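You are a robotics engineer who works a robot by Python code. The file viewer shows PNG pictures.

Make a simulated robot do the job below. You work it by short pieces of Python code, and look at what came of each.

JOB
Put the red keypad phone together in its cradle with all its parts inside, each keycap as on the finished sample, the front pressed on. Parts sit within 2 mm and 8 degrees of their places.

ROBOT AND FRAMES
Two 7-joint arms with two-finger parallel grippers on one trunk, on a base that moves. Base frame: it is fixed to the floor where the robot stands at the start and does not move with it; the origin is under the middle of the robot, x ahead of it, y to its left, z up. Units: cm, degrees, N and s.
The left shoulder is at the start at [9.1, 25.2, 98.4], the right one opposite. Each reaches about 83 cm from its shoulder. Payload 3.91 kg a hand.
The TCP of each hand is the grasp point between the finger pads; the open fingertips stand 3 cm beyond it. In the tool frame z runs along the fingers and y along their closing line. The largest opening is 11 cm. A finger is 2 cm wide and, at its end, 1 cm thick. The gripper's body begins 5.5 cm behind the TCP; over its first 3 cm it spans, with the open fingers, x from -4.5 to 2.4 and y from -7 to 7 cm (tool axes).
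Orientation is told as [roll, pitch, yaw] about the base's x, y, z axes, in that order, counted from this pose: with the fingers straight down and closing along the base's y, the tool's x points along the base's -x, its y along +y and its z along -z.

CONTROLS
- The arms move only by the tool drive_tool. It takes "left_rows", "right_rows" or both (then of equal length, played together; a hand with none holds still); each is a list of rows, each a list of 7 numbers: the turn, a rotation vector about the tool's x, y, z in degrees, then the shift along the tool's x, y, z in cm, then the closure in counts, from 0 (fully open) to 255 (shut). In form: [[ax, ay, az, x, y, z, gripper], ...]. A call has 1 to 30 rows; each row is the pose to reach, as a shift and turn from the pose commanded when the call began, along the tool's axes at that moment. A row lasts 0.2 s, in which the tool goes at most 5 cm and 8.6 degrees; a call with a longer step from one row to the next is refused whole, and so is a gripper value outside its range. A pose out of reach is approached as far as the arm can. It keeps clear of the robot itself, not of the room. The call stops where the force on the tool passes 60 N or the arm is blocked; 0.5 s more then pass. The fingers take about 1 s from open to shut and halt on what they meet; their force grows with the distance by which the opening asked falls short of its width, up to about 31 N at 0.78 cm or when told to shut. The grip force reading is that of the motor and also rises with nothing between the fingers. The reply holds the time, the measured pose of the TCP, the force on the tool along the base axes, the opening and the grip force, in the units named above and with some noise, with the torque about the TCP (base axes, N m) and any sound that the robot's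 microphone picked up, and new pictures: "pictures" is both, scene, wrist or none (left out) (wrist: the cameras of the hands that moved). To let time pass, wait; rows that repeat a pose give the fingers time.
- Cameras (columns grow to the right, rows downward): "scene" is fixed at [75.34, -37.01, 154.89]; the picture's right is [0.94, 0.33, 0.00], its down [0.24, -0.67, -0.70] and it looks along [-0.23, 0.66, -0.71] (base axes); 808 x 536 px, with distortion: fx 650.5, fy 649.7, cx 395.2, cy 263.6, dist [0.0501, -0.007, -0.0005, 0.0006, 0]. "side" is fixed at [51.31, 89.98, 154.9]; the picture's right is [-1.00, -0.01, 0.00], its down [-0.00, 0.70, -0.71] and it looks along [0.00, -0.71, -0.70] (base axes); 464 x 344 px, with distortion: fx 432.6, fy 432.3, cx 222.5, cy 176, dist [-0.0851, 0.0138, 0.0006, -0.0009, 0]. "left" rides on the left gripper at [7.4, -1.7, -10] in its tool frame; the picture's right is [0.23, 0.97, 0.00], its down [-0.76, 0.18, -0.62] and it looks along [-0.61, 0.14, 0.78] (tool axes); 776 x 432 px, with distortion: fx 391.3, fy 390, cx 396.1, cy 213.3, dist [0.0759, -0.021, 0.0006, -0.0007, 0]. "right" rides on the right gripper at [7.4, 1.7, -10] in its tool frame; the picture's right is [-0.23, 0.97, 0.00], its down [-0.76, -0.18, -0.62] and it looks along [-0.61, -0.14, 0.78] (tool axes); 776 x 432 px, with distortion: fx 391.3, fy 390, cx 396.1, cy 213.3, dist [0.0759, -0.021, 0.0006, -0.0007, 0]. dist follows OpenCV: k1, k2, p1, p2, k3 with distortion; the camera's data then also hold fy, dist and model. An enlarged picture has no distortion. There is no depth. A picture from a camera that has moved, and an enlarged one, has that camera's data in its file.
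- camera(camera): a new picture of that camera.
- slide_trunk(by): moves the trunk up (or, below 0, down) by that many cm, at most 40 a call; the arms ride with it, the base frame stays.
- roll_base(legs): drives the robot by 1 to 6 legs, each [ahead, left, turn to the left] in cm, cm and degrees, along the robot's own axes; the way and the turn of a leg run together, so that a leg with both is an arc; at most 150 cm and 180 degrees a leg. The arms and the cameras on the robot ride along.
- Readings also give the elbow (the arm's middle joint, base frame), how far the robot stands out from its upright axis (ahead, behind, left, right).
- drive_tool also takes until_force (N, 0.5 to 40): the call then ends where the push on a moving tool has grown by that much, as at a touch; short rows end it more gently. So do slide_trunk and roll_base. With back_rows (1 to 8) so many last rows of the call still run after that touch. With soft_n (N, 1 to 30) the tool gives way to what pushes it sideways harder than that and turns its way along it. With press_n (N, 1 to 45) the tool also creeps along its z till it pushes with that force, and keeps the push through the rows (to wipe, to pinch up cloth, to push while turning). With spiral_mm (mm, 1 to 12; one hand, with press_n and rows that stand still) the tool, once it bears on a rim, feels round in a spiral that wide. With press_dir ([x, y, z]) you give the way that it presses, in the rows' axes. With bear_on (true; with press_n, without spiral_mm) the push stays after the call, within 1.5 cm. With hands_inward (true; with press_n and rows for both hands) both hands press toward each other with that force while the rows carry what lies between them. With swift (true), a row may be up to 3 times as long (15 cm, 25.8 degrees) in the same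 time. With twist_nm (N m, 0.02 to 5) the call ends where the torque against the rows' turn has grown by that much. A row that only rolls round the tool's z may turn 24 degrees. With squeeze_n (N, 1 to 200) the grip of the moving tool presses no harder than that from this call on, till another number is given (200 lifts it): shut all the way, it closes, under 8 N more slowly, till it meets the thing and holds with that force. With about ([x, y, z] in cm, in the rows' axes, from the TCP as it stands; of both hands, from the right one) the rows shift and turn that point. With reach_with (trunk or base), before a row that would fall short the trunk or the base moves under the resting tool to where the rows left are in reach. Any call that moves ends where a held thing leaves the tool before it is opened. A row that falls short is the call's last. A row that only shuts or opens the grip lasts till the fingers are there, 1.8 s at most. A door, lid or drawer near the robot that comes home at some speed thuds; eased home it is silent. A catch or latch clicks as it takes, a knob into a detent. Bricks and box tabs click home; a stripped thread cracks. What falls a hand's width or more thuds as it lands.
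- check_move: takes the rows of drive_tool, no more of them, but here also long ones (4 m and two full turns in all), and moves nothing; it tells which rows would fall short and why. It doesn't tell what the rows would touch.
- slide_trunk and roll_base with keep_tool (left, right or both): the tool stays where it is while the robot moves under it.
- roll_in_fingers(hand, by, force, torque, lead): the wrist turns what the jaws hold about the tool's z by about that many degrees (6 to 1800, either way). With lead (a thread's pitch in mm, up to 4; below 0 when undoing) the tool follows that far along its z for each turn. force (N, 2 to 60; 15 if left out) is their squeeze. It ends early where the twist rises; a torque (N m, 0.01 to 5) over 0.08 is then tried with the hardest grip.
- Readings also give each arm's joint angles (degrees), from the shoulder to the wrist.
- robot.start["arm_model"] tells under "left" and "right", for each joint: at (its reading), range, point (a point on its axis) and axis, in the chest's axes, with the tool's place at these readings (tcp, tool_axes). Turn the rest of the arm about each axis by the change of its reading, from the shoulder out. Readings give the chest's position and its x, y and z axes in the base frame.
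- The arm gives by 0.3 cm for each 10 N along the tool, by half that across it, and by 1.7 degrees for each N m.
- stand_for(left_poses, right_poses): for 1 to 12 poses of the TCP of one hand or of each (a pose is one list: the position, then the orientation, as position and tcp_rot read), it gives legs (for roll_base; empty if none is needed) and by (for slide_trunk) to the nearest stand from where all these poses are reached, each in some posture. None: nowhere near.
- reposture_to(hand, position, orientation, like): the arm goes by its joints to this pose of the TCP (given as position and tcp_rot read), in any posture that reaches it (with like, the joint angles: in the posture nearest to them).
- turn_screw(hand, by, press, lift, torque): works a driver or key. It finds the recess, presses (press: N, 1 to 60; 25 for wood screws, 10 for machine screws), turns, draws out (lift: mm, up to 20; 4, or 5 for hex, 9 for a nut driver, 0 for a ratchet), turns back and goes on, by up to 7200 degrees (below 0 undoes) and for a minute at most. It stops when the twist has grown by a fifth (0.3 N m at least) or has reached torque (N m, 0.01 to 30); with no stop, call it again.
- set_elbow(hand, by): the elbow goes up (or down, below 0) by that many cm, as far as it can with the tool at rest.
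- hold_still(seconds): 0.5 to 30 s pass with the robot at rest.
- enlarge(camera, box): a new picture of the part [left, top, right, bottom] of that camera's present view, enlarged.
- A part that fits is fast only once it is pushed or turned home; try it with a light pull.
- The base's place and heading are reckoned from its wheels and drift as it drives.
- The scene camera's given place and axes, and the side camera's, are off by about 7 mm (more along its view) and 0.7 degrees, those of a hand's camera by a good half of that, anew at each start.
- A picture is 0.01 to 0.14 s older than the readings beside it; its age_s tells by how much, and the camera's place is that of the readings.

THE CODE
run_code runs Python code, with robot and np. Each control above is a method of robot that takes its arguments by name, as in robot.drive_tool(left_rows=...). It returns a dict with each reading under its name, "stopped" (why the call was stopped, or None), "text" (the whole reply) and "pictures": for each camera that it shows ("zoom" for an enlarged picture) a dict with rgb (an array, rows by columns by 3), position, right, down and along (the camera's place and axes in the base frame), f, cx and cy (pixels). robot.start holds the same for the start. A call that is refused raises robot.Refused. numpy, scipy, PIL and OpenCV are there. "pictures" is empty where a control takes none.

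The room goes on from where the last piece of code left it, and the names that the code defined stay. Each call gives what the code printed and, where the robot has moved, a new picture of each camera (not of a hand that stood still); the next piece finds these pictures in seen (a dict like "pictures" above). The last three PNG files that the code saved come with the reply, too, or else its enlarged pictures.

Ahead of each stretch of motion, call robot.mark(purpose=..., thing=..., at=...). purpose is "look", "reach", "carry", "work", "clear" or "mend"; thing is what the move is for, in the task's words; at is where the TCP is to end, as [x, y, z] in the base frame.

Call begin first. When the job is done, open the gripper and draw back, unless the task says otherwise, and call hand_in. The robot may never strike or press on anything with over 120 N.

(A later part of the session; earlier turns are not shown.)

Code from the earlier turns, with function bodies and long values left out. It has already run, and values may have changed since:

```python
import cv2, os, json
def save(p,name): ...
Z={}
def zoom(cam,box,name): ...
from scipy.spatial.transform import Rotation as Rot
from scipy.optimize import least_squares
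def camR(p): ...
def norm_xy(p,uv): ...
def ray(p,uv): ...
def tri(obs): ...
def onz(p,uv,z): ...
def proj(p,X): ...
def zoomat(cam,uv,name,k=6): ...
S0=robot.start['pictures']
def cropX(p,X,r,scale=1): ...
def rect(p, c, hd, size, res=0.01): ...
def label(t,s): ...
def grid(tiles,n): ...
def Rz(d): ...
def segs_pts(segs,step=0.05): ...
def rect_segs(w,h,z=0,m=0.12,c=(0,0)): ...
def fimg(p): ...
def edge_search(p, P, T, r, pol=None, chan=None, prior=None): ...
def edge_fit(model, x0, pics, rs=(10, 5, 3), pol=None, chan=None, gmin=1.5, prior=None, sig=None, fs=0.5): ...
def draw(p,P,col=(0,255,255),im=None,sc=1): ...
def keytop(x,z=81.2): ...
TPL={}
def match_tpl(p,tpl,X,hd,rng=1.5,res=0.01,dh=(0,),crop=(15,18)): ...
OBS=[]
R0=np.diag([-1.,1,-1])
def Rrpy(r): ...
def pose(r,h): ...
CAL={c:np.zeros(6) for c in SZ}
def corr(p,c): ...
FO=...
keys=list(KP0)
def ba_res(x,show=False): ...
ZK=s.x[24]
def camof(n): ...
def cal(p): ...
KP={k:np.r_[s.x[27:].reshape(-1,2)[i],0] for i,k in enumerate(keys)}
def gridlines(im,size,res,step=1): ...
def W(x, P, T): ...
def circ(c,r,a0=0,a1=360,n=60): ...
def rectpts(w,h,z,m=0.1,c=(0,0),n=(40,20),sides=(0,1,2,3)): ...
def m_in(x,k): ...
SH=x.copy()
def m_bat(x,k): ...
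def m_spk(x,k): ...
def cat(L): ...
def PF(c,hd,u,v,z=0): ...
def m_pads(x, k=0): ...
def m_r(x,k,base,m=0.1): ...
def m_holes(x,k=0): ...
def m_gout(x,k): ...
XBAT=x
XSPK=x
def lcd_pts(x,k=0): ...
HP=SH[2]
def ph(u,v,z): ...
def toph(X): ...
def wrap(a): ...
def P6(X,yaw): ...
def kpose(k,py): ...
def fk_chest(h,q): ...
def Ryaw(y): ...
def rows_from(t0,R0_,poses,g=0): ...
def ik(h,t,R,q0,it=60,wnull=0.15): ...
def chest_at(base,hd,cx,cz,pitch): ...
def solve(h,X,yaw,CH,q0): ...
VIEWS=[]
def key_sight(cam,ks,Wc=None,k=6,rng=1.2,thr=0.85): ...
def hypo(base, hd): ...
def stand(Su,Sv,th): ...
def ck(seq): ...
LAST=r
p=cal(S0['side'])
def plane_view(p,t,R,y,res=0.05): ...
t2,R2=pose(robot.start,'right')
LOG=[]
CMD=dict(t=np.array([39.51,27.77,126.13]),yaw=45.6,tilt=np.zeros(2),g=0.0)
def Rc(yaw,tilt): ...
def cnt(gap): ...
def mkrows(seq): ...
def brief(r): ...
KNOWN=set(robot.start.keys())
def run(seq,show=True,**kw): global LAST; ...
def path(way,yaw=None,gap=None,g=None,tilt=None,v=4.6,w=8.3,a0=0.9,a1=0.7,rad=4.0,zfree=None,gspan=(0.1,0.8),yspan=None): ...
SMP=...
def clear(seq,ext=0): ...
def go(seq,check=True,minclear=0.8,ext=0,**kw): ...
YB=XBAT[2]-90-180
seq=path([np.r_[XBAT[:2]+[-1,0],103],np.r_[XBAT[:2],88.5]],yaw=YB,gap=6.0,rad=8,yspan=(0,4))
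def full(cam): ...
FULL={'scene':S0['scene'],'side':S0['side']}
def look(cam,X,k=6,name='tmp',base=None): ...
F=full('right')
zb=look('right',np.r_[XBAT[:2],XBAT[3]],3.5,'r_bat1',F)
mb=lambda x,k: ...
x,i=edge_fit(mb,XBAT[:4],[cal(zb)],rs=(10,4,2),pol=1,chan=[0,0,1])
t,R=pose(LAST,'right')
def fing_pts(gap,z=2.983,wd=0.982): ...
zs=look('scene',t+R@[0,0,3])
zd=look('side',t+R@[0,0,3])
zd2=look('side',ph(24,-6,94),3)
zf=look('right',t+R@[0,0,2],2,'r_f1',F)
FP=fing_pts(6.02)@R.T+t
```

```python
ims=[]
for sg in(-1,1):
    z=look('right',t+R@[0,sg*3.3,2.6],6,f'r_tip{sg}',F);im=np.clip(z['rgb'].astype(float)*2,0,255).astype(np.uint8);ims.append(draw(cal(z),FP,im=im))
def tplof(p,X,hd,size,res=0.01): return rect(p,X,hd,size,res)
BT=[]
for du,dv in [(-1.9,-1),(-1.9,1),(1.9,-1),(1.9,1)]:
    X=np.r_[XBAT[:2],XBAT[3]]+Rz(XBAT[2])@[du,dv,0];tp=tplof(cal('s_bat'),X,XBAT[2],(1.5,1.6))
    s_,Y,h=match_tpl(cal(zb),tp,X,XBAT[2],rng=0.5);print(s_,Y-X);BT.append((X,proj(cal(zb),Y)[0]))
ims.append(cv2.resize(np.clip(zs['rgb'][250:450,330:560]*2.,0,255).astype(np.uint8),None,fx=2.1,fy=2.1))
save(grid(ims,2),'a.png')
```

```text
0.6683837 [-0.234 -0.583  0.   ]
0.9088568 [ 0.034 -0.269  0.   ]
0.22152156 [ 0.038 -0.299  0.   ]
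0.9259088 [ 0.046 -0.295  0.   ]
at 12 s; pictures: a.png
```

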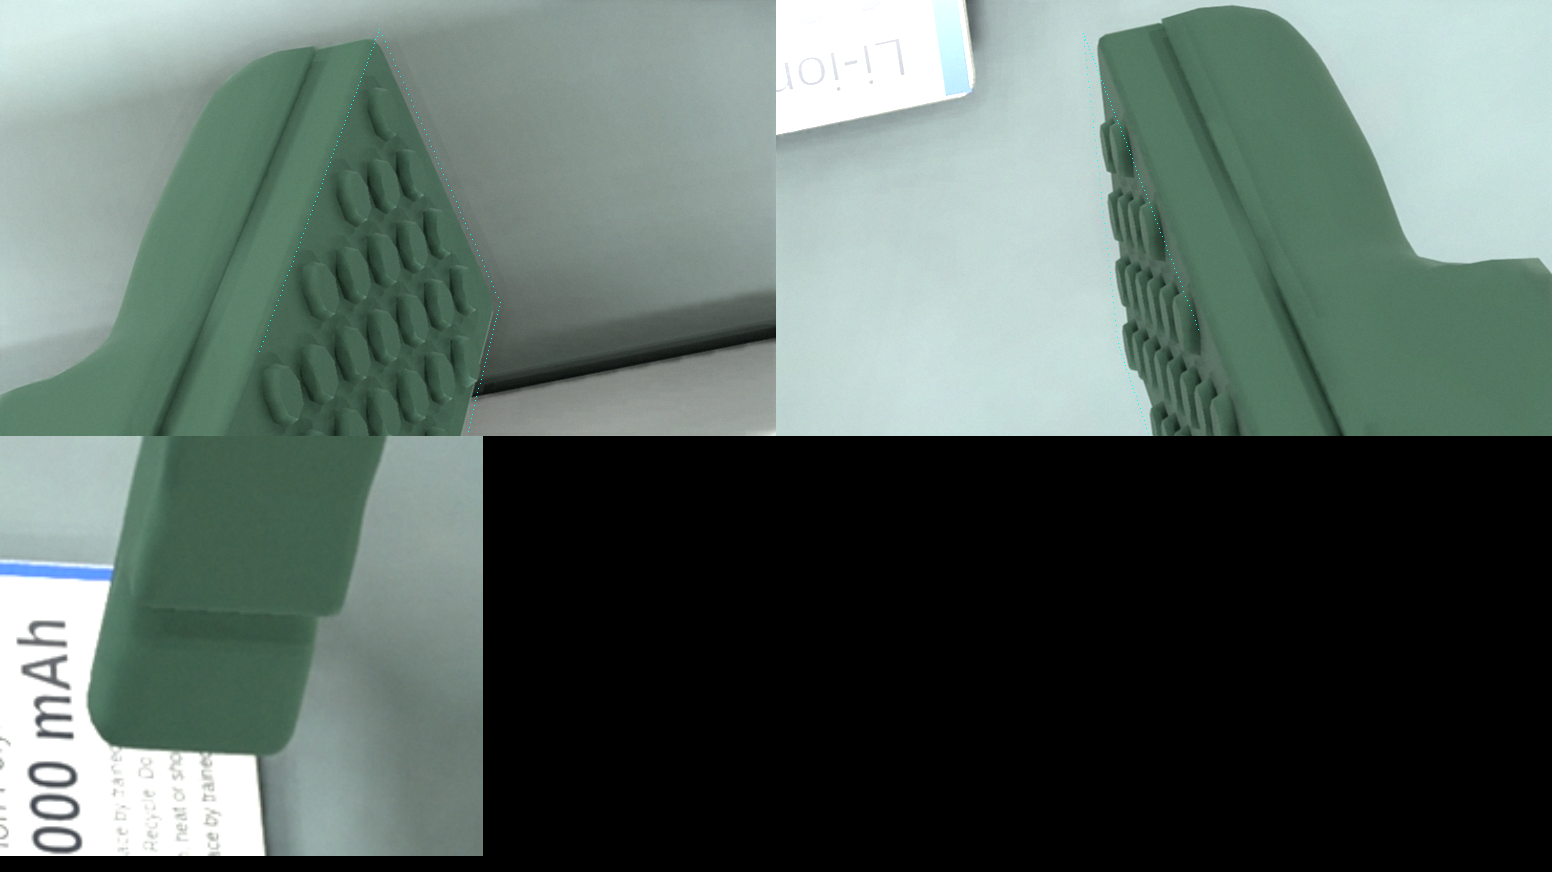

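```python
def lite(z): return {a:b for a,b in z.items() if a not in('rgb','_f')}
# nominal mount of the right camera in the tool frame
al=np.array([-7.4,-1.7,9.5]);al/=np.linalg.norm(al);rt=np.cross(al,[0,0,1.]);rt/=np.linalg.norm(rt);rt*=np.sign(rt[1]);dn=np.cross(al,rt)
MN=np.c_[rt,dn,al];TN=np.array([7.4,1.7,-10.]);print(MN.T)
def tool_of(p):
    R=camR(p)@MN.T;return np.asarray(p['position'],float)-R@TN,R
def rpy(R): return Rot.from_matrix(R@R0.T).as_euler('xyz',degrees=True)
for p in (S0['right'],F):
    t_,R_=tool_of(p);print(t_,rpy(R_))
VIEWS[-1]['pts']=[(X,lite(zb),uv) for j,(X,uv) in enumerate(BT) if j in(1,3)]
FH=[(Z[f'f_right{sg}_right'],sg,sx,5.5,uv,3.) for cam,h,sg,sx,uv in FO if cam=='right']+[(Z['r_tip-1'],-1,1,3.01,(375,37),3.),(Z['r_tip-1'],-1,-1,3.01,(496,305),3.),(Z['r_tip1'],1,1,3.01,(321,36),3.)]
def incam(p):
    q=lite(p);q['position']=TN;q['right'],q['down'],q['along']=MN.T;return q
FH=[(incam(a),)+b[1:] for b in FH for a in [b[0]]]
def drifted(p,d):
    R=Rz(d[2]);c=np.array([SH[0],SH[1],0]);q=dict(p);q['position']=c+R@(np.asarray(p['position'],float)-c)+[d[0],d[1],0]
    for a in('right','down','along'):q[a]=R@np.asarray(p[a],float)
    return q
V0=dict(stand=0,obs=[(l[1:],lite(p),uv) for cam,p,l,uv in OBS if cam=='right'])
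def he_res(x,show=False):
    c=x[:6];d=x[6:9];fz,fw,po=x[9:12];g=x[12:18];o=[]
    Rg=Rot.from_rotvec(np.radians(g[:3])).as_matrix();c0=np.array([55,20,81.])
    G=lambda X:c0+Rg@(X-c0)+g[3:]
    for vi,V in enumerate([V0]+VIEWS):
        n=x[18+6*vi:24+6*vi];o.append(n/np.r_[[0.05]*3,[0.03]*3])
        L=[(np.r_[KP[k][:2],ZK],p,uv) for k,p,uv in V['obs']]+V.get('pts',[])
        es=[]
        for X,p,uv in L:
            q=corr(drifted(p,d) if V['stand'] else p,c+n);e=proj(q,G(X))[0]-uv
            sg=np.hypot(0.4,0.006*p['f']/np.linalg.norm(X-p['position']));o.append(e/sg);es.append(e)
        if show:print(vi,n,np.sqrt((np.array(es)**2).mean()))
    for p,sg,sx,hg,uv,s_ in FH:
        e=proj(corr(p,c),[sx*fw,sg*(hg+po),fz])[0]-uv;o.append(e/s_)
        if show:print('f',e)
    o.append([(fz-3)/0.03,(fw-1)/0.03,(po-0.04)/0.03]);o.append(g/np.r_[[0.06]*3,[0.1]*3])
    return np.concatenate(o)
def he_solve():
    x0=np.r_[CAL['right'],0,0,0,3,1,0.04,np.zeros(6),np.zeros(6*(len(VIEWS)+1))]
    s_=least_squares(he_res,x0,loss='soft_l1');he_res(s_.x,True)
    sd=np.sqrt(np.diag(np.linalg.inv(s_.jac.T@s_.jac)))
    for nm,a,b in [('he',0,6),('drift',6,9),('finger',9,12),('map',12,18)]:print(nm,s_.x[a:b],sd[a:b])
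    return s_.x
HE=he_solve()
```

```text
[[-0.224  0.975  0.   ]
 [-0.761 -0.175 -0.624]
 [-0.608 -0.14   0.781]]
[ 36.314  -4.872 108.02 ] [ 0.112  0.049 -0.24 ]
[73.114 20.563 88.352] [  -0.085   -0.153 -164.612]
0 [-0.021  0.059 -0.015 -0.007  0.001 -0.038] 0.13509445228127498
1 [ 0.027 -0.002 -0.014  0.011 -0.002  0.024] 0.1576939691744925
2 [ 0.042 -0.05   0.001 -0.02  -0.097  0.136] 0.15446767916162057
3 [-0.057 -0.018  0.003 -0.02   0.081 -0.065] 0.3012739279811313
f [-1.284 -0.229]
f [ 0.463 -1.696]
f [0.532 1.513]
f [-0.019  8.227]
f [ 1.068 -2.141]
f [ 0.226 -0.132]
f [0.572 0.523]
he [-0.035 -0.121  0.261  0.113 -0.377  1.33 ] [0.061 0.071 0.078 0.019 0.027 0.07 ]
drift [0.076 0.109 0.138] [0.107 0.074 0.056]
finger [2.999 0.978 0.062] [0.029 0.012 0.02 ]
map [ 0.019  0.03  -0.097  0.04  -0.047 -0.015] [0.034 0.048 0.097 0.061 0.048 0.068]
at 12 s; pictures: none, as the robot has not moved
```

```python
CAL['right']=HE[:6].copy();DR=HE[6:9].copy();GM=HE[12:18].copy()
def k2w(p):
    # picture pose (kinematic frame at this stand) -> my map frame
    q=drifted(p,DR);Rg=Rot.from_rotvec(np.radians(GM[:3])).as_matrix();c0=np.array([55,20,81.])
    q['position']=c0+Rg.T@(q['position']-c0-GM[3:])
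    for a in('right','down','along'):q[a]=Rg.T@q[a]
    return q
def cal(p):
    if isinstance(p,str): p=Z[p]
    if 'rgb' in p: fimg(p)
    return corr(k2w(p) if p['cam']=='right' else p,CAL[p['cam']])
def w2k(X):
    Rg=Rot.from_rotvec(np.radians(GM[:3])).as_matrix();c0=np.array([55,20,81.]);Y=c0+Rg@(np.asarray(X,float)-c0)+GM[3:]
    c=np.array([SH[0],SH[1],0]);return c+Rz(-DR[2])@(Y-c-[DR[0],DR[1],0])
YOFF=GM[2]-DR[2]
def HEM():
    c=CAL['right'];return TN+MN@c[3:],MN@Rot.from_rotvec(np.radians(c[:3])).as_matrix()
def tool_from_cam(q):
    tc,Rc_=HEM();R=camR(q)@Rc_.T;return q['position']-R@tc,R
def locate(L):
    p0=L[0][1]
    def res(n):
        o=[n/np.r_[[0.1]*3,[0.08]*3]]
        for X,p,uv in L: o.append((proj(corr(cal(p),n),X)[0]-uv)/np.hypot(0.4,0.006*p['f']/np.linalg.norm(X-p['position'])))
        return np.concatenate(o)
    n=least_squares(res,np.zeros(6),loss='soft_l1').x
    return tool_from_cam(corr(cal(p0),n))+(n,)
V=VIEWS[-1];tw,Rw,n=locate([(np.r_[KP[k][:2],ZK],p,uv) for k,p,uv in V['obs']]+V['pts'])
print(tw,rpy(Rw),n,'cmd',CMD)
ZT=80.26
tipw=tw+Rw@[0,0,3];d=np.r_[XBAT[:2],ZT]-tipw;print('delta',d)
e=Rot.from_matrix(Rw.T@Ryaw(YB)).as_rotvec(degrees=True);print('turn',e)
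goal=CMD['t']+d
seq=path([goal+[0,0,2],goal+[0,0,0.25]],yaw=CMD['yaw']-e[2],tilt=CMD['tilt']+e[:2]*0.7,a1=0.25,yspan=(0,1.5))
tt,yy,tl,g=seq[-1];seq+=[(tt-[0,0,0.05*i],yy,tl,g) for i in range(1,11)]
robot.mark(purpose='reach',thing='battery',at=[float(a) for a in goal])
r=go(seq,minclear=0.5,until_force=2.5,pictures='wrist');print(r['text'])
p=r['pictures']['right'];t_,R_=tool_of(p);print(t_,rpy(R_),goal)
```

```text
[73.117 20.848 88.485] [  -0.08    -0.193 -164.389] [-0.067 -0.011  0.005 -0.024  0.078 -0.066] cmd {'t': array([73.154, 20.625, 88.5  ]), 'yaw': -164.65863387361532, 'tilt': array([0., 0.]), 'g': np.float64(115.90909090909092)}
delta [ 0.048 -0.224 -5.225]
turn [-0.079  0.194  0.27 ]
t16.6 pos[73.2, 20.44, 83.2] rot[0.0, 0.2, -164.8] F[0.2, -0.2, 0.0] gap6.02 gf0.0 q[117, 47, -120, 84, -85, 63, 66] trunk9.0 stopped in row 17 (right hand): the force on the tool changed by as much as was asked; the commanded pose now lies on the row's line, as far along as the tool got err [-0.001  0.039  0.175] {"right joints allow a turn about the tool's z of": [100.0, -230.0], 'stopped in row 17 (right hand)': "the force on the tool changed by as much as was asked; the commanded pose now lies on the row's line, as far along as the tool got"}
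time_s: 16.6
left_position: [8.86, 53.55, 130.54]
left_tcp_rot: [0.1, -0.1, 45.7]
left_ft_force: [-0.3, -0.3, 0.8]
left_ft_torque: [0.0, -0.02, 0.03]
left_finger_gap: 11.0
left_grip_force: 0.1
left_joint angles: [27.4, 133.0, 29.2, 103.7, 141.2, -103.3, 30.8]
left_elbow: [-19.07, 44.1, 140.2]
right_position: [73.2, 20.44, 83.2]
right_tcp_rot: [0.0, 0.2, -164.8]
right_ft_force: [0.2, -0.2, 0.0]
right_ft_torque: [-0.02, 0.03, -0.01]
right_finger_gap: 6.02
right_grip_force: 0.0
right_joint angles: [117.1, 46.7, -119.7, 84.4, -84.9, 62.7, 66.3]
right_elbow: [66.01, -6.18, 115.98]
right joints allow a turn about the tool's z of: [100.0, -230.0]
trunk travel left (down, up): [-42.4, 9.0]
robot x, y, heading: [10.48, 5.49, 45.7]
stands out: [62.4, 28.0, 56.6, 55.4]
chest position: [13.52, 7.99, 117.09]
chest axes: [[0.6373, 0.6524, -0.4101], [-0.7154, 0.6988, 0.0], [0.2866, 0.2933, 0.912]]
stopped in row 17 (right hand): the force on the tool changed by as much as was asked; the commanded pose now lies on the row's line, as far along as the tool got
[73.233 20.421 83.167] [   0.038    0.17  -164.948] [73.201 20.401 83.275]
at 17 s; pictures: scene, right, side
```

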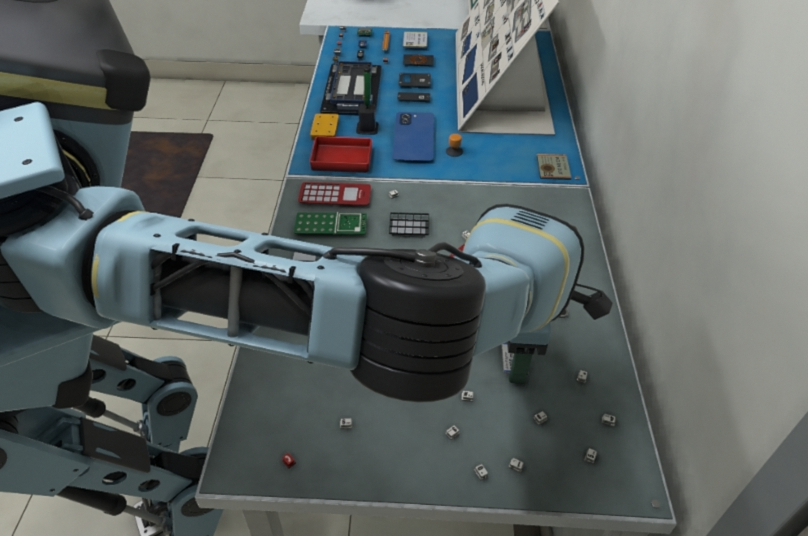

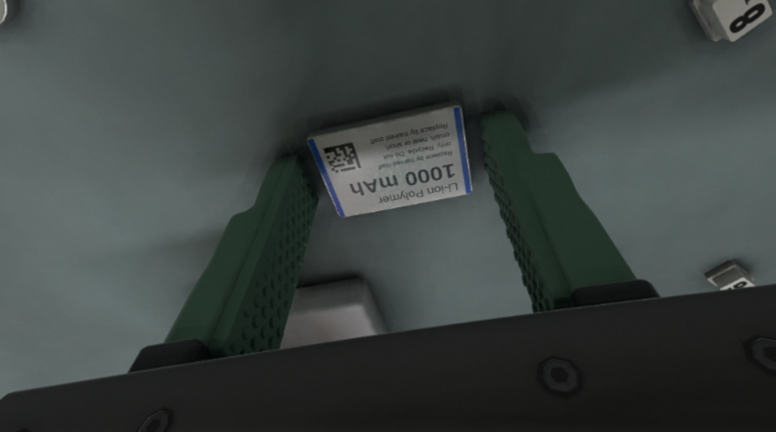

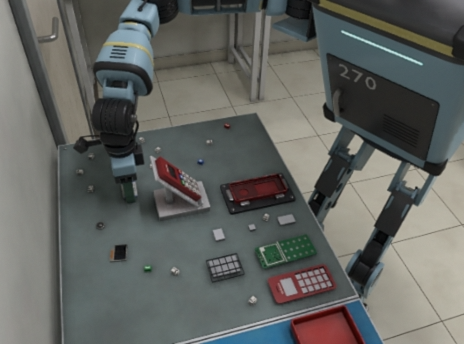

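```python
print(len(seq),seq[15][0],seq[16][0])
CMD['t'][2]=83.2
def tcam(p):
    # the hand camera's picture placed in an upright tool frame: origin at fingertip centre, axes as base at yaw 0
    q=dict(p);fimg(p);q['_f']=p['_f'];tc,Rc_=HEM();q['position']=R0@(tc-[0,0,3]);q['right'],q['down'],q['along']=(R0@Rc_).T;return q
def tzoom(X,k,name='tmp'):
    q=dict(S0['right']);tc,Rc_=HEM();q['position']=R0@(tc-[0,0,3]);q['right'],q['down'],q['along']=(R0@Rc_).T
    z=zoomat('right',proj(q,X)[0],name,k);z['cam']='right';return z
def Rxyz(a): return Rot.from_euler('xyz',a,degrees=True).as_matrix()
def patches(p,X,hd,offs,size):
    return [(np.array([o[0],o[1],0.]),rect(p,np.asarray(X,float)+Rz(hd)@[o[0],o[1],0],hd,size,0.01)) for o in offs]
def patch_pose(pics,PT,x0,rng=0.4,thr=0.75,sig=(5,5,5,20,0.3,0.3),it=2,crop=(1,1)):
    # x = X,Y,Z,yaw,roll,pitch
    x=np.r_[x0,0,0][:6].astype(float);x00=x.copy()
    for _ in range(it):
        M=[]
        for p in pics:
            for o,tp in PT:
                X=x[:3]+Rxyz([x[4],x[5],x[3]])@o;u=proj(p,X)[0]
                if not(10<u[0]<p['rgb'].shape[1]-10 and 10<u[1]<p['rgb'].shape[0]-10):continue
                s_,Y,h=match_tpl(p,tp,X,x[3],rng=rng,crop=crop)
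                if s_>thr:M.append((p,o,proj(p,Y)[0],s_))
        def res(x):return np.concatenate([(proj(p,x[:3]+Rxyz([x[4],x[5],x[3]])@o)[0]-uv)/0.5 for p,o,uv,s_ in M]+[(x-x00)/np.array(sig)])
        S=least_squares(res,x,loss='soft_l1');x=S.x;rng=0.12
    e=res(x)[:-6]*0.5
    return x,dict(n=len(M),rms=float(np.sqrt((e**2).mean())),sd=np.sqrt(np.diag(np.linalg.inv(S.jac.T@S.jac))),M=M)
zb=tzoom([0,0,0.4],3.5,'r_bat2')
BP=patches(cal('s_bat'),np.r_[XBAT[:2],XBAT[3]],XBAT[2],[(a,b) for a in(-1.8,-0.6,0.6,1.8) for b in(-0.8,0.8)],(1.2,1.3))
x,i=patch_pose([tcam(zb)],BP,[0,0,0.42,-90]);print(x,i['n'],i['rms'],i['sd']);xbt=x
z8=tzoom(Rz(-CMD['yaw'])@(np.r_[KP['8'][:2],ZK]-[73.15,20.63,80.26]),4,'r_8')
s_,Y,h=match_tpl(cal(z8),TPL['8'],np.r_[KP['8'][:2],ZK],KP['8'][2]);print(s_,Y-np.r_[KP['8'][:2],ZK])
VIEWS.append(dict(stand=1,obs=[('8',lite(z8),proj(cal(z8),Y)[0])] if s_>0.85 else [],pts=[(np.r_[XBAT[:2],XBAT[3]]+Rz(XBAT[2])@o,lite(zb),uv) for p,o,uv,s_ in i['M']]))
t,R=pose(LAST,'right');zs=look('scene',t+R@[0,0,3]);zd=look('side',t+R@[0,0,3])
save(grid([zb['rgb'],zs['rgb'],zd['rgb']],2),'a.png')
HE=he_solve()
```

```text
17 [73.201 20.401 83.075] [73.201 20.401 83.025]
[  0.006   0.018   0.438 -89.943   0.12    0.046] 6 0.10413756168723937 [0.01  0.003 0.015 0.128 0.227 0.217]
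0.5690888 [0.126 0.08  0.   ]
0 [-0.019  0.055 -0.017 -0.007 -0.002 -0.034] 0.11830786522099856
1 [ 0.026 -0.004 -0.016  0.011 -0.003  0.031] 0.16438702448919623
2 [ 0.034 -0.059  0.004 -0.027 -0.049  0.208] 0.15064481222243603
3 [-0.025 -0.021  0.01  -0.041  0.011 -0.103] 0.3314566740002179
4 [-0.017  0.004 -0.007  0.006  0.042 -0.001] 0.12431340663400557
f [-1.35  -0.246]
f [ 0.369 -1.744]
f [0.705 1.421]
f [0.161 8.107]
f [ 1.187 -2.237]
f [ 0.292 -0.285]
f [0.561 0.428]
he [-0.023 -0.127  0.259  0.114 -0.374  1.338] [0.055 0.068 0.074 0.018 0.026 0.065]
drift [0.001 0.072 0.145] [0.08  0.066 0.055]
finger [2.996 0.977 0.059] [0.03  0.012 0.019]
map [ 0.012  0.032 -0.099  0.045 -0.052 -0.043] [0.033 0.044 0.093 0.058 0.047 0.061]
at 17 s; pictures: a.png
```

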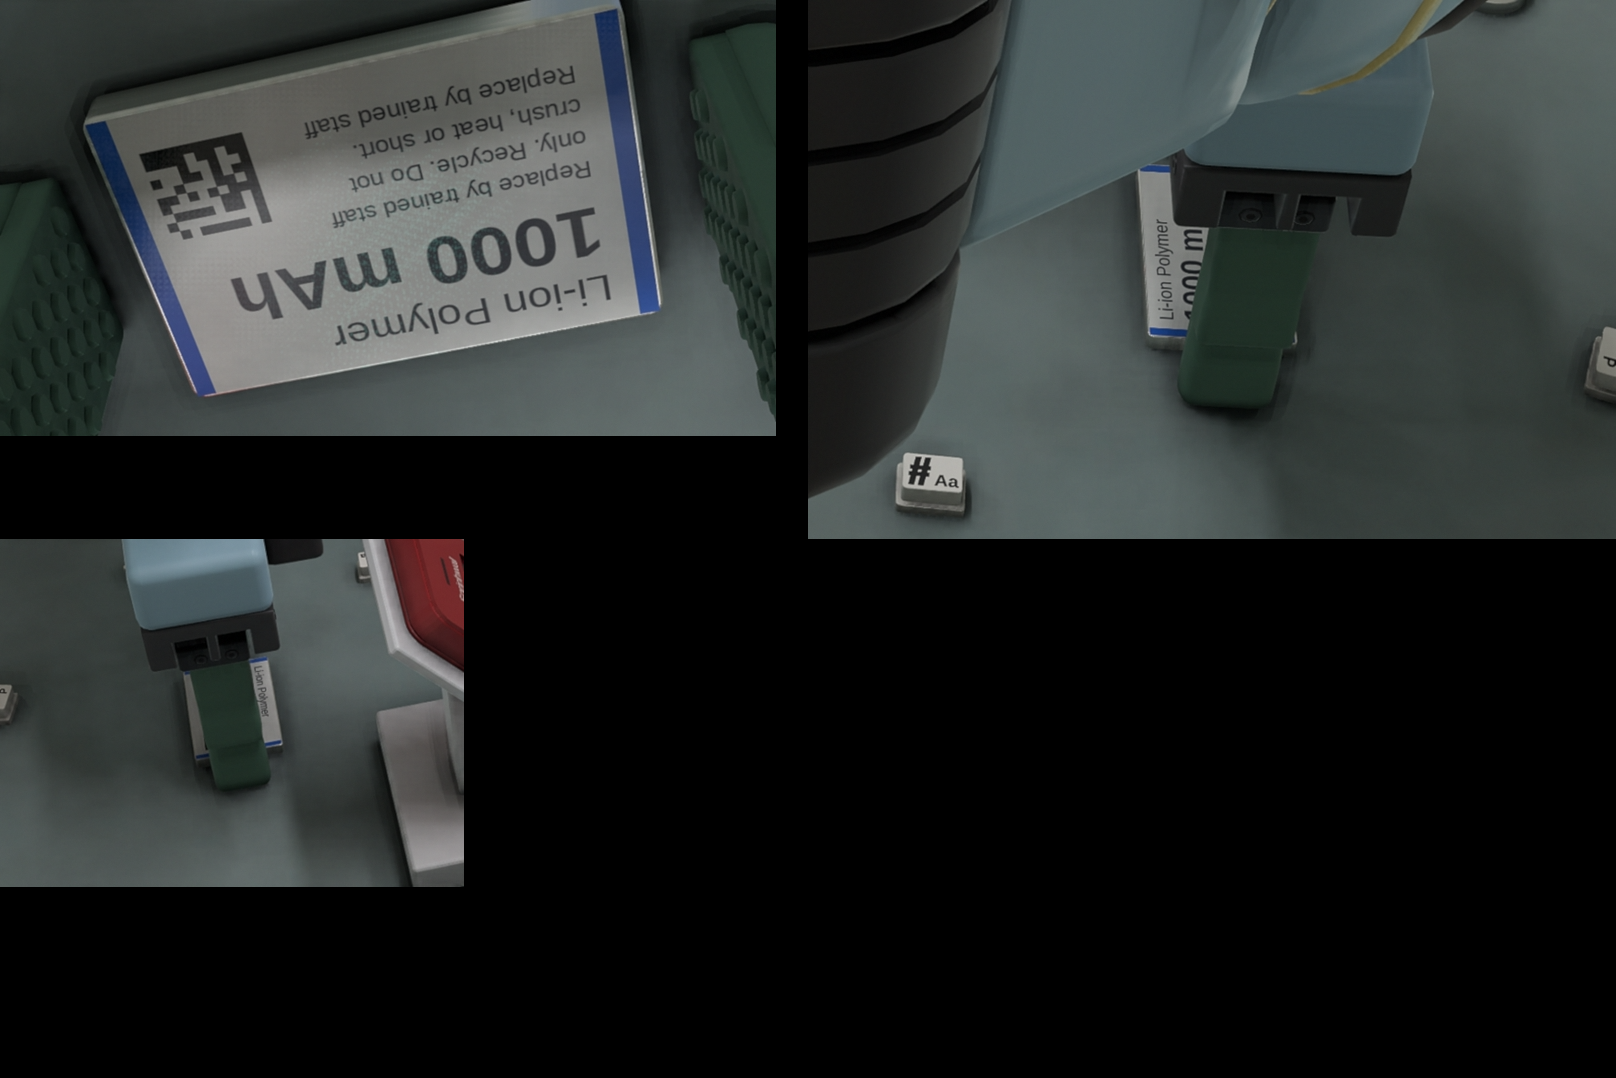

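```python
CAL['right']=HE[:6].copy();DR=HE[6:9].copy();GM=HE[12:18].copy();YOFF=GM[2]-DR[2]
def S_(dz=0,g=None,d=(0,0,0),dyaw=0): return (CMD['t']+np.array(d,float)+[0,0,dz],CMD['yaw']+dyaw,CMD['tilt'].copy(),CMD['g'] if g is None else g)
robot.mark(purpose='reach',thing='battery',at=[float(a) for a in CMD['t']+[0,0,0.19]])
r=run([S_(0.19,cnt(5.6)),S_(0.19,255)],squeeze_n=12)
zb=tzoom([0,0,0.3],3.5,'r_bat3')
x,i=patch_pose([tcam(zb)],BP,[0,0,0.24,-90],sig=(5,5,5,20,3,3));print(x,i['n'],i['rms'],i['sd']);xbt=x
save(zb,'a.png')
```

```text
t17.6 pos[73.37, 20.49, 83.43] rot[0.0, 0.2, -164.8] F[0.0, 0.0, 0.1] gap4.94 gf11.2 q[117, 47, -120, 84, -85, 63, 66] trunk9.0  err [0.169 0.089 0.04 ] {"right joints allow a turn about the tool's z of": [100.0, -230.0]}
[  0.015   0.002   0.296 -89.884   0.254   0.011] 6 0.16076066230281333 [0.011 0.003 0.018 0.177 0.32  0.332]
at 18 s; pictures: scene, right, side, a.png
```

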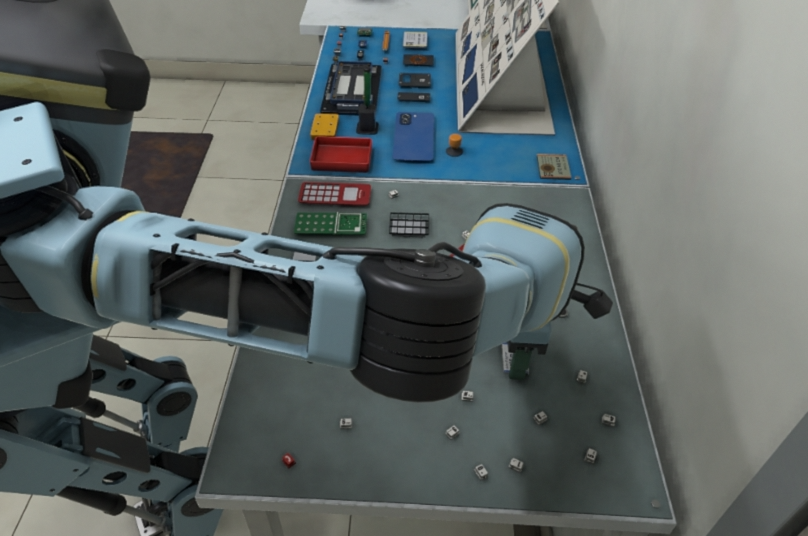

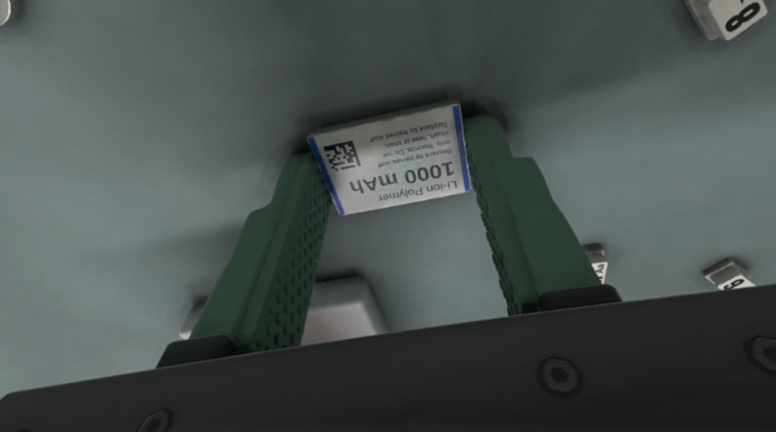

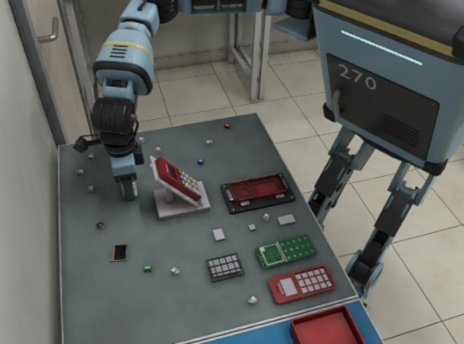

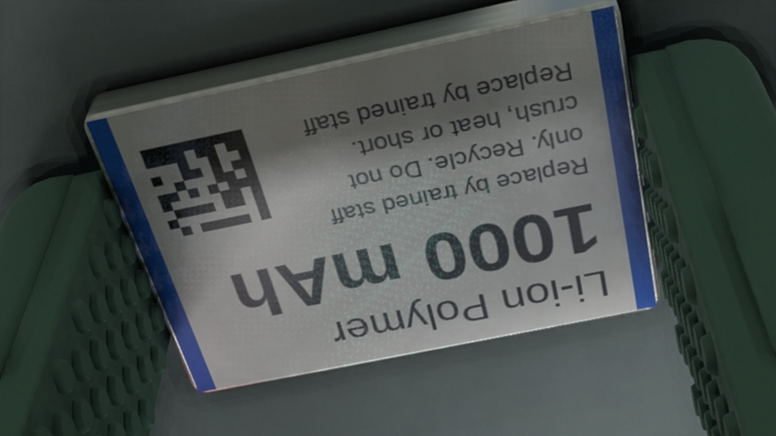

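```python
def tipk(X): return w2k(X)+[0,0,3]
Y0=HP-90+YOFF
hov=tipk(ph(-2.18,0,83.15))
seq=path([CMD['t']+[0,0,15.5],tipk(ph(12,-4,95.5)),hov+[0,0,4],hov],yaw=Y0,rad=6,yspan=(9,3),a1=0.4)
print(len(seq),clear(seq,0.7))
robot.mark(purpose='carry',thing='battery',at=[float(a) for a in hov-[0,0,1.25]])
r=go(seq,minclear=0.6)
```

```text
21 0.74
t22.2 pos[41.08, 20.45, 86.07] rot[0.1, 0.2, -74.0] F[-0.8, 0.3, -0.5] gap4.94 gf11.0 q[119, 29, -119, 131, -105, 67, 44] trunk9.0  err [ 0.038 -0.039 -0.045] {"right joints allow a turn about the tool's z of": [130.0, -220.0]}
at 22 s; pictures: scene, right, side
```

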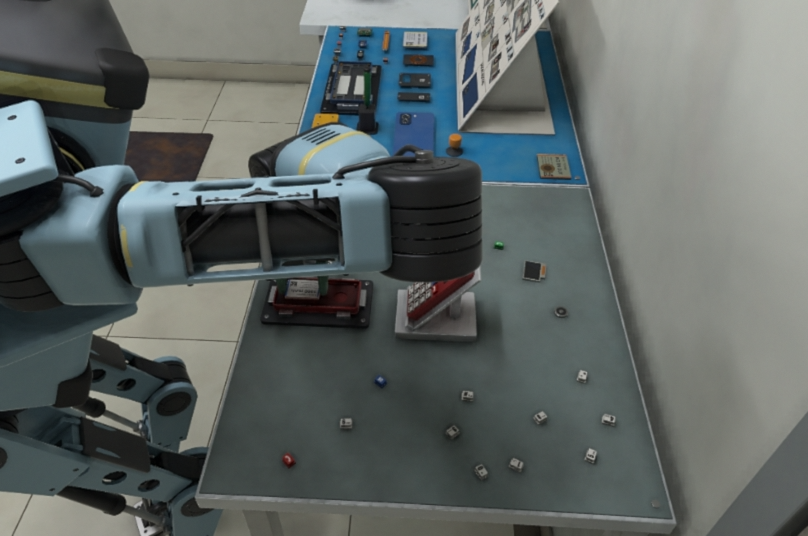

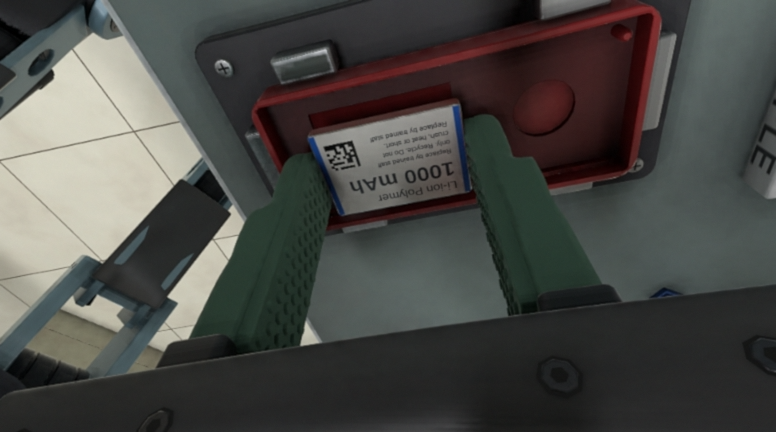

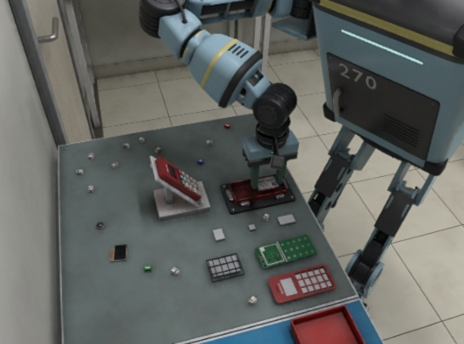

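```python
def hand_boxes(gap):
    B=[((-2.6,-7.2,8.3),(4.6,7.2,13))]
    for sg in(-1,1):
        for a,b,z0,z1 in[(gap/2-0.03,gap/2+1.25,-0.05,2.3),(gap/2-0.03,gap/2+1.9,2.3,7.3),(gap/2-0.1,gap/2+2.0,7.3,8.5)]:
            lo,hi=sorted((sg*a,sg*b));B.append(((-1.1 if z0<7 else -1.4,lo,z0),(1.1 if z0<7 else 1.4,hi,z1)))
    return B
def hidden(o,P,boxes):
    D=P-o;h=np.zeros(len(P),bool)
    for lo,hi in boxes:
        with np.errstate(divide='ignore',invalid='ignore'):
            t1=(np.array(lo)-o)/D;t2=(np.array(hi)-o)/D
        a=np.minimum(t1,t2).max(1);b=np.maximum(t1,t2).min(1);h|=(a<b)&(a<0.999)&(b>0)
    return h
def X6(x,P,T): R=Rxyz([x[4],x[5],x[3]]);return P@R.T+x[:3],T@R.T
def fit6(pics,P,T,x0,boxes=(),pol=None,chan=None,rs=(14,6,3,2),sig=(5,5,5,20,1,1),gmin=0.8,fs=0.7):
    x=np.array(x0,float);vis=[]
    for p in pics:
        Q=X6(x,P,T)[0];u=proj(p,Q);H,Wd=p['rgb'].shape[:2]
        vis.append(~hidden(np.asarray(p['position']),Q,boxes)&(u[:,0]>3)&(u[:,0]<Wd-3)&(u[:,1]>3)&(u[:,1]<H-3))
    keep=[k for k in range(len(pics)) if vis[k].sum()>2];pics=[pics[k] for k in keep];vis=[vis[k] for k in keep]
    def m(x,k):
        o=X6(x,P[vis[k]],T[vis[k]])
        return o+(pol[vis[k]],) if isinstance(pol,np.ndarray) else o
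    x,i=edge_fit(m,x,pics,rs=rs,pol=None if isinstance(pol,np.ndarray) else pol,chan=chan,sig=sig,gmin=gmin,fs=fs)
    i['pics']=pics;i['m']=m;return x,i
def gam(im,g=0.6): return (255*(im/255.)**g).astype(np.uint8)
def overlay(i,x,n=2,g=0.6):
    return grid([draw(p,i['m'](x,k)[0],im=gam(p['rgb'],g)) for k,p in enumerate(i['pics'])],n)
def tool_world():
    return tool_from_cam(cal(full('right')))
def to_tool(X,hd,tR=None):
    t,R=tR or tool_world();M=R0@R.T
    e=Rot.from_matrix(M@Rz(hd)).as_euler('xyz',degrees=True)
    return np.r_[M@(np.asarray(X,float)-t-R@[0,0,3]),e[2],e[0],e[1]]
ZR=82.675
# shell model, origin at rim height
def shell_model(inside=True):
    L=[rectpts(12.08,5.286,0,0.7,n=(70,30)),rectpts(12.55,5.80,0,0.9,n=(70,30))]
    if inside: L+=[rectpts(5.078,3.456,81.84-ZR,0.15,c=(-2.178,-0.005),n=(30,20)),circ((3.394,-0.005,81.84-ZR),1.024,n=50)]
    return cat(L)
x0=to_tool(ph(0,0,ZR),HP);print(x0)
def tiles(x,offs,k):
    return [tcam(tzoom(x[:3]+Rz(x[3])@np.array(o,float),k)) for o in offs]
pics=tiles(x0,[(-4,0,0),(-1,0.5,0),(3.5,0.5,0)],2.5)
bx=hand_boxes(4.94)+[((-1.75,-2.55,-0.15),(1.75,2.55,0.32))]
x,i=fit6(pics,*shell_model(),x0,bx,rs=(8,4,2.5,2));print(x,i['n'],i['N'],i['med'],i['inl']);xsh=x
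save(overlay(i,x),'a.png')
zb=tzoom([0,0,0.3],3.5,'r_bat4')
xbt,i=patch_pose([tcam(zb)],BP,[0,0,0.29,-90],sig=(5,5,5,20,3,3));print(xbt,i['n'],i['rms'])
print('pocket in tool',X6(xsh,np.array([[-2.178,-0.005,81.84-ZR]]),np.zeros((1,3)))[0])
zs=look('scene',ph(-2,0,83));zd=look('side',ph(-2,0,83))
x,i=patch_pose([cal(zs),cal(zd)],BP,np.r_[ph(-2.18,0,83.4),HP+180],thr=0.6);print(toph(x[:3]),x[3:]-[HP+180,0,0],i['n'],i['rms'],i['sd'])
save(grid([gam(zs['rgb']),gam(zd['rgb'])],2),'b.png')
```

```text
[-0.021  1.942 -0.506 89.964 -0.26   0.222]
[-0.008  2.002 -0.496 90.086 -0.243  0.108] 632 632 0.4235849683128764 0.7183544303797469
[  0.017   0.002   0.294 -89.856   0.265   0.089] 8 0.07154182030650665
pocket in tool [[ 0.004 -0.178 -1.327]]
[-1.999 -0.038 83.478] [ 0.031 -0.041  0.075] 14 0.10796497644091911 [0.005 0.006 0.007 0.191 0.245 0.208]
at 22 s; pictures: a.png, b.png
```

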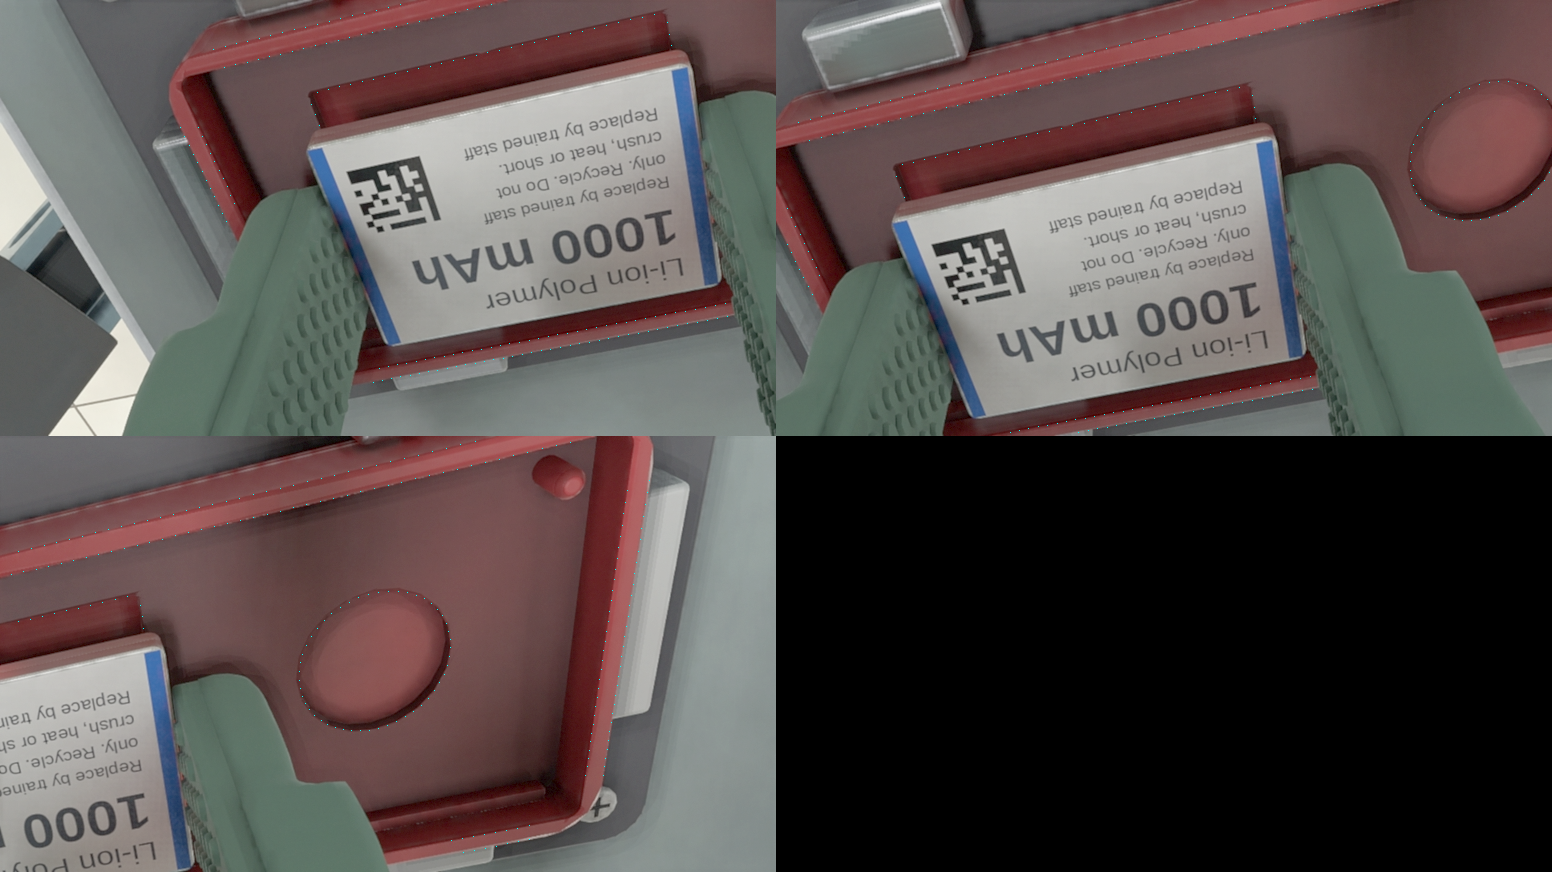

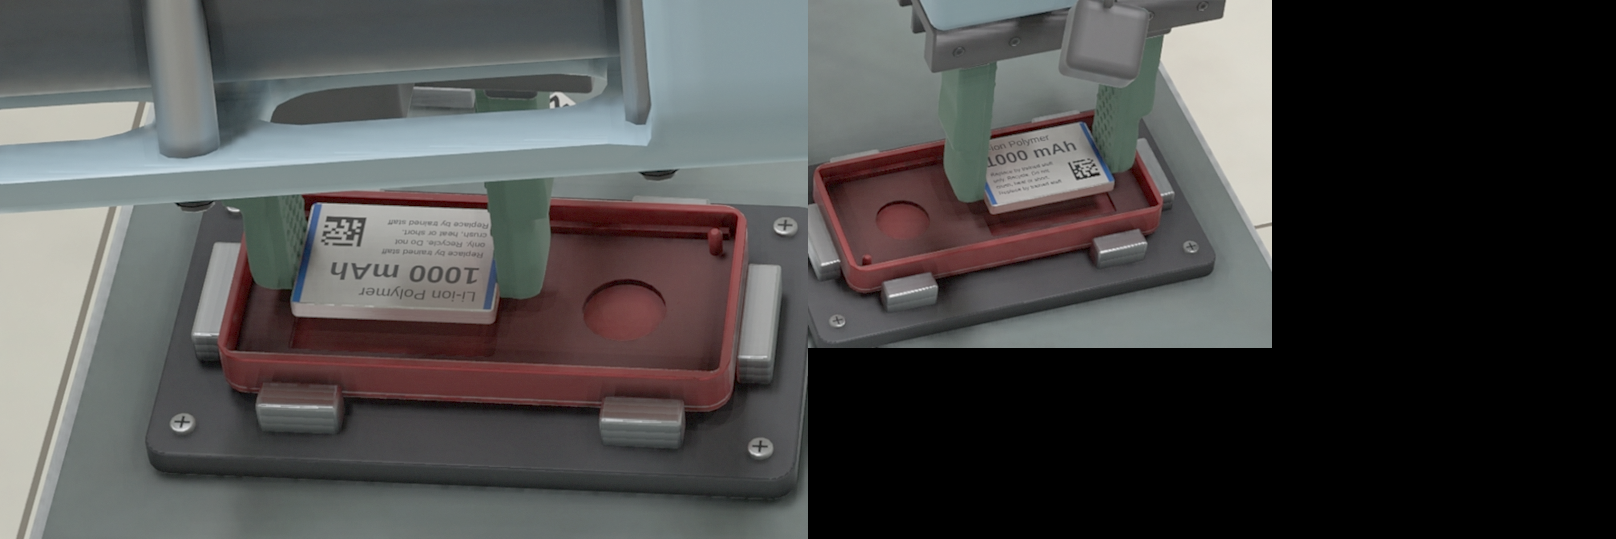

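```python
def dph(du,dv,dz=0): return Rz(HP+YOFF)@[du,dv,dz]
def lower(du,dv,dz,dyaw=0,n=5,dtilt=(0,0),lat=0.6):
    seq=[]
    for i in range(1,n+1):
        a=i/n;fl=min(1,a/lat);fl=fl*(2-fl);fz=a*a*(3-2*a)
        seq.append((CMD['t']+dph(du*fl,dv*fl,dz*fz),CMD['yaw']+dyaw*fl,CMD['tilt']+np.array(dtilt)*fl,CMD['g']))
    return seq
robot.mark(purpose='carry',thing='battery',at=[float(a) for a in CMD['t']+dph(-0.18,0.02,-1.3)])
r=run(lower(-0.18,0.022,-1.29,-0.04,n=6))
zs=look('scene',ph(-2,0,82.3));zd=look('side',ph(-2,0,82.3))
x,i=patch_pose([cal(zs),cal(zd)],BP,np.r_[ph(-2.18,0,82.2),HP+180],thr=0.6);print(toph(x[:3]),x[3:]-[HP+180,0,0],i['n'],i['rms'],i['sd'])
zb=tzoom([0,0,0.3],2.5,'r_bat5')
xbt,i=patch_pose([tcam(zb)],BP,[0,0,0.29,-90],sig=(5,5,5,20,3,3));print(xbt,i['n'],i['rms'])
save(grid([gam(zs['rgb']),gam(zb['rgb'])],2),'b.png')
```

```text
t23.6 pos[41.02, 20.49, 84.79] rot[0.1, 0.1, -74.0] F[0.4, 0.1, 0.4] gap4.94 gf11.3 q[117, 28, -120, 130, -107, 67, 45] trunk9.0  err [ 0.158  0.029 -0.035] {"right joints allow a turn about the tool's z of": [130.0, -230.0]}
[-2.181  0.006 82.192] [ 0.064 -0.037  0.069] 14 0.11113735007913517 [0.005 0.006 0.007 0.193 0.247 0.21 ]
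[  0.015  -0.      0.291 -89.854   0.285   0.088] 8 0.05564971217357402
at 24 s; pictures: scene, right, side, b.png
```

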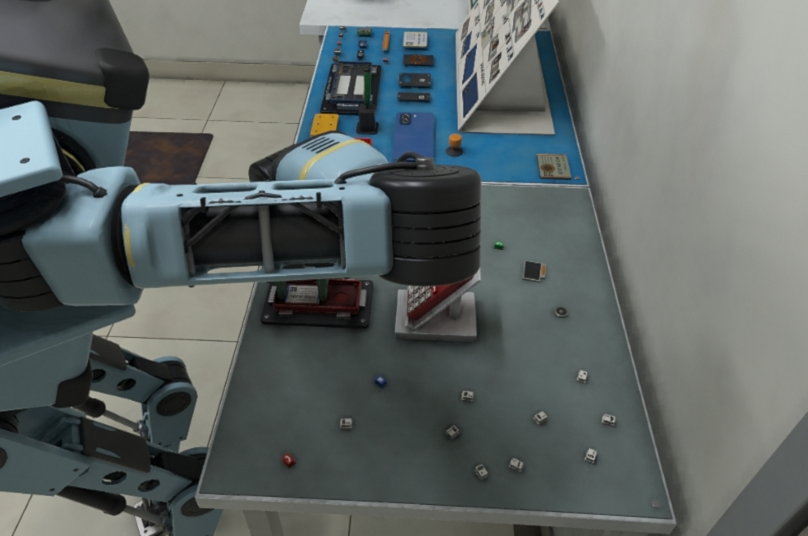

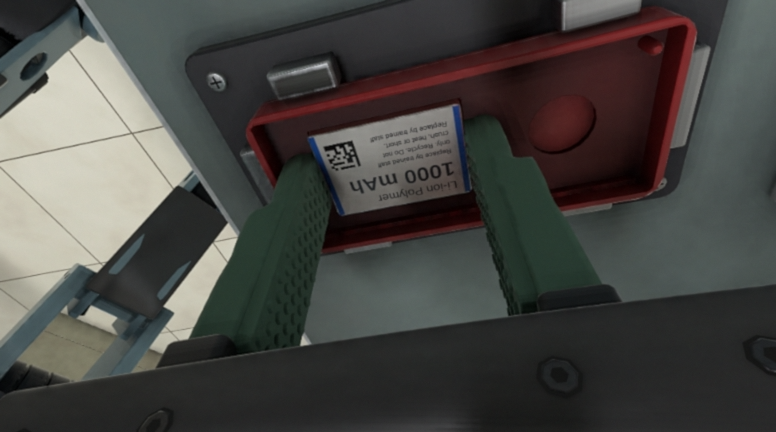

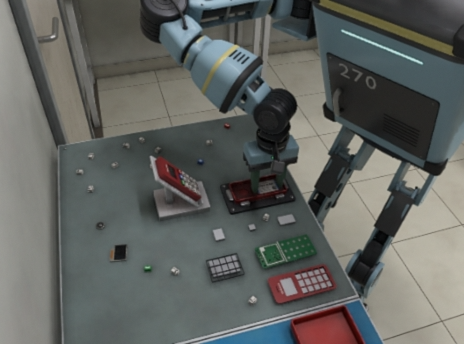

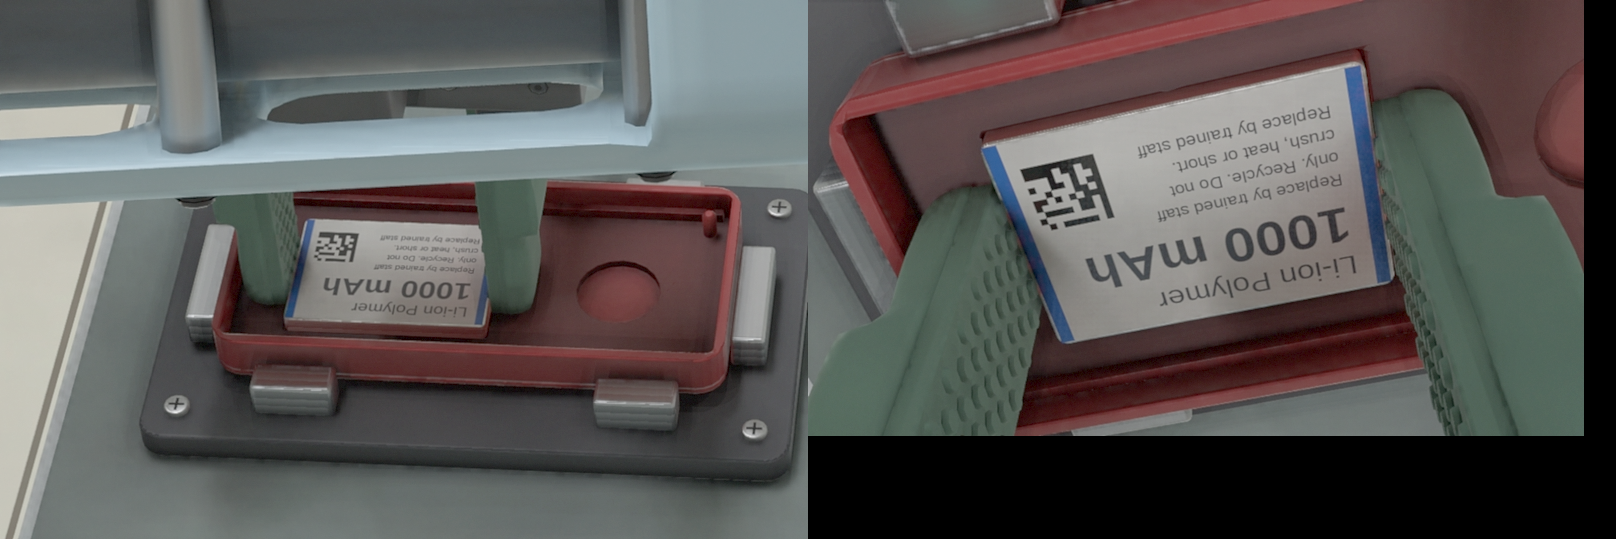

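```python
robot.mark(purpose='clear',thing='battery',at=[float(a) for a in CMD['t']+[0,0,4]])
r=run([S_(0,cnt(5.32))])
hov=tipk(np.r_[XSPK[:2],82.6])
seq=path([CMD['t']+[0,0,7],tipk(ph(17,1,95.5)),tipk(ph(33,0.5,95.5)),hov+[0,0,5],hov],gap=3.0,rad=6,a1=0.5,gspan=(0.3,0.8))
print(len(seq),clear(seq))
robot.mark(purpose='reach',thing='speaker',at=[float(a) for a in hov-[0,0,2.1]])
r=go(seq)
zs=look('scene',ph(-2,0,82.1));zd=look('side',ph(-2,0,82.1))
x,i=patch_pose([cal(zs),cal(zd)],BP,np.r_[ph(-2.18,0,82.06),HP+180],thr=0.6,sig=(5,5,5,20,3,3));print(toph(x[:3]),x[3:]-[HP+180,0,0],i['n'],i['rms'],i['sd'])
save(grid([gam(zs['rgb']),gam(zd['rgb'])],2),'b.png')
```

```text
t24.2 pos[41.01, 20.52, 84.8] rot[0.2, 0.1, -74.0] F[-0.8, 0.2, 0.6] gap5.32 gf0.0 q[117, 28, -120, 130, -107, 67, 45] trunk9.0  err [ 0.148  0.059 -0.025] {'left_mean force': [-0.08, 0.54, -0.15], 'right_mean force': [0.0, 0.05, -0.42], "right joints allow a turn about the tool's z of": [130.0, -230.0]}
19 1.81
t28.3 pos[78.08, 31.0, 85.43] rot[0.0, 0.2, -74.1] F[-0.5, -0.1, 0.0] gap3.03 gf0.0 q[110, 26, -108, 47, -79, 73, -40] trunk9.0  err [ 0.124 -0.042 -0.117] {"right joints allow a turn about the tool's z of": [210.0, -130.0]}
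[-2.184  0.046 82.1  ] [0.021 0.037 0.032] 12 0.056272325433277294 [0.005 0.007 0.008 0.225 0.673 0.287]
at 28 s; pictures: scene, right, side, b.png
```

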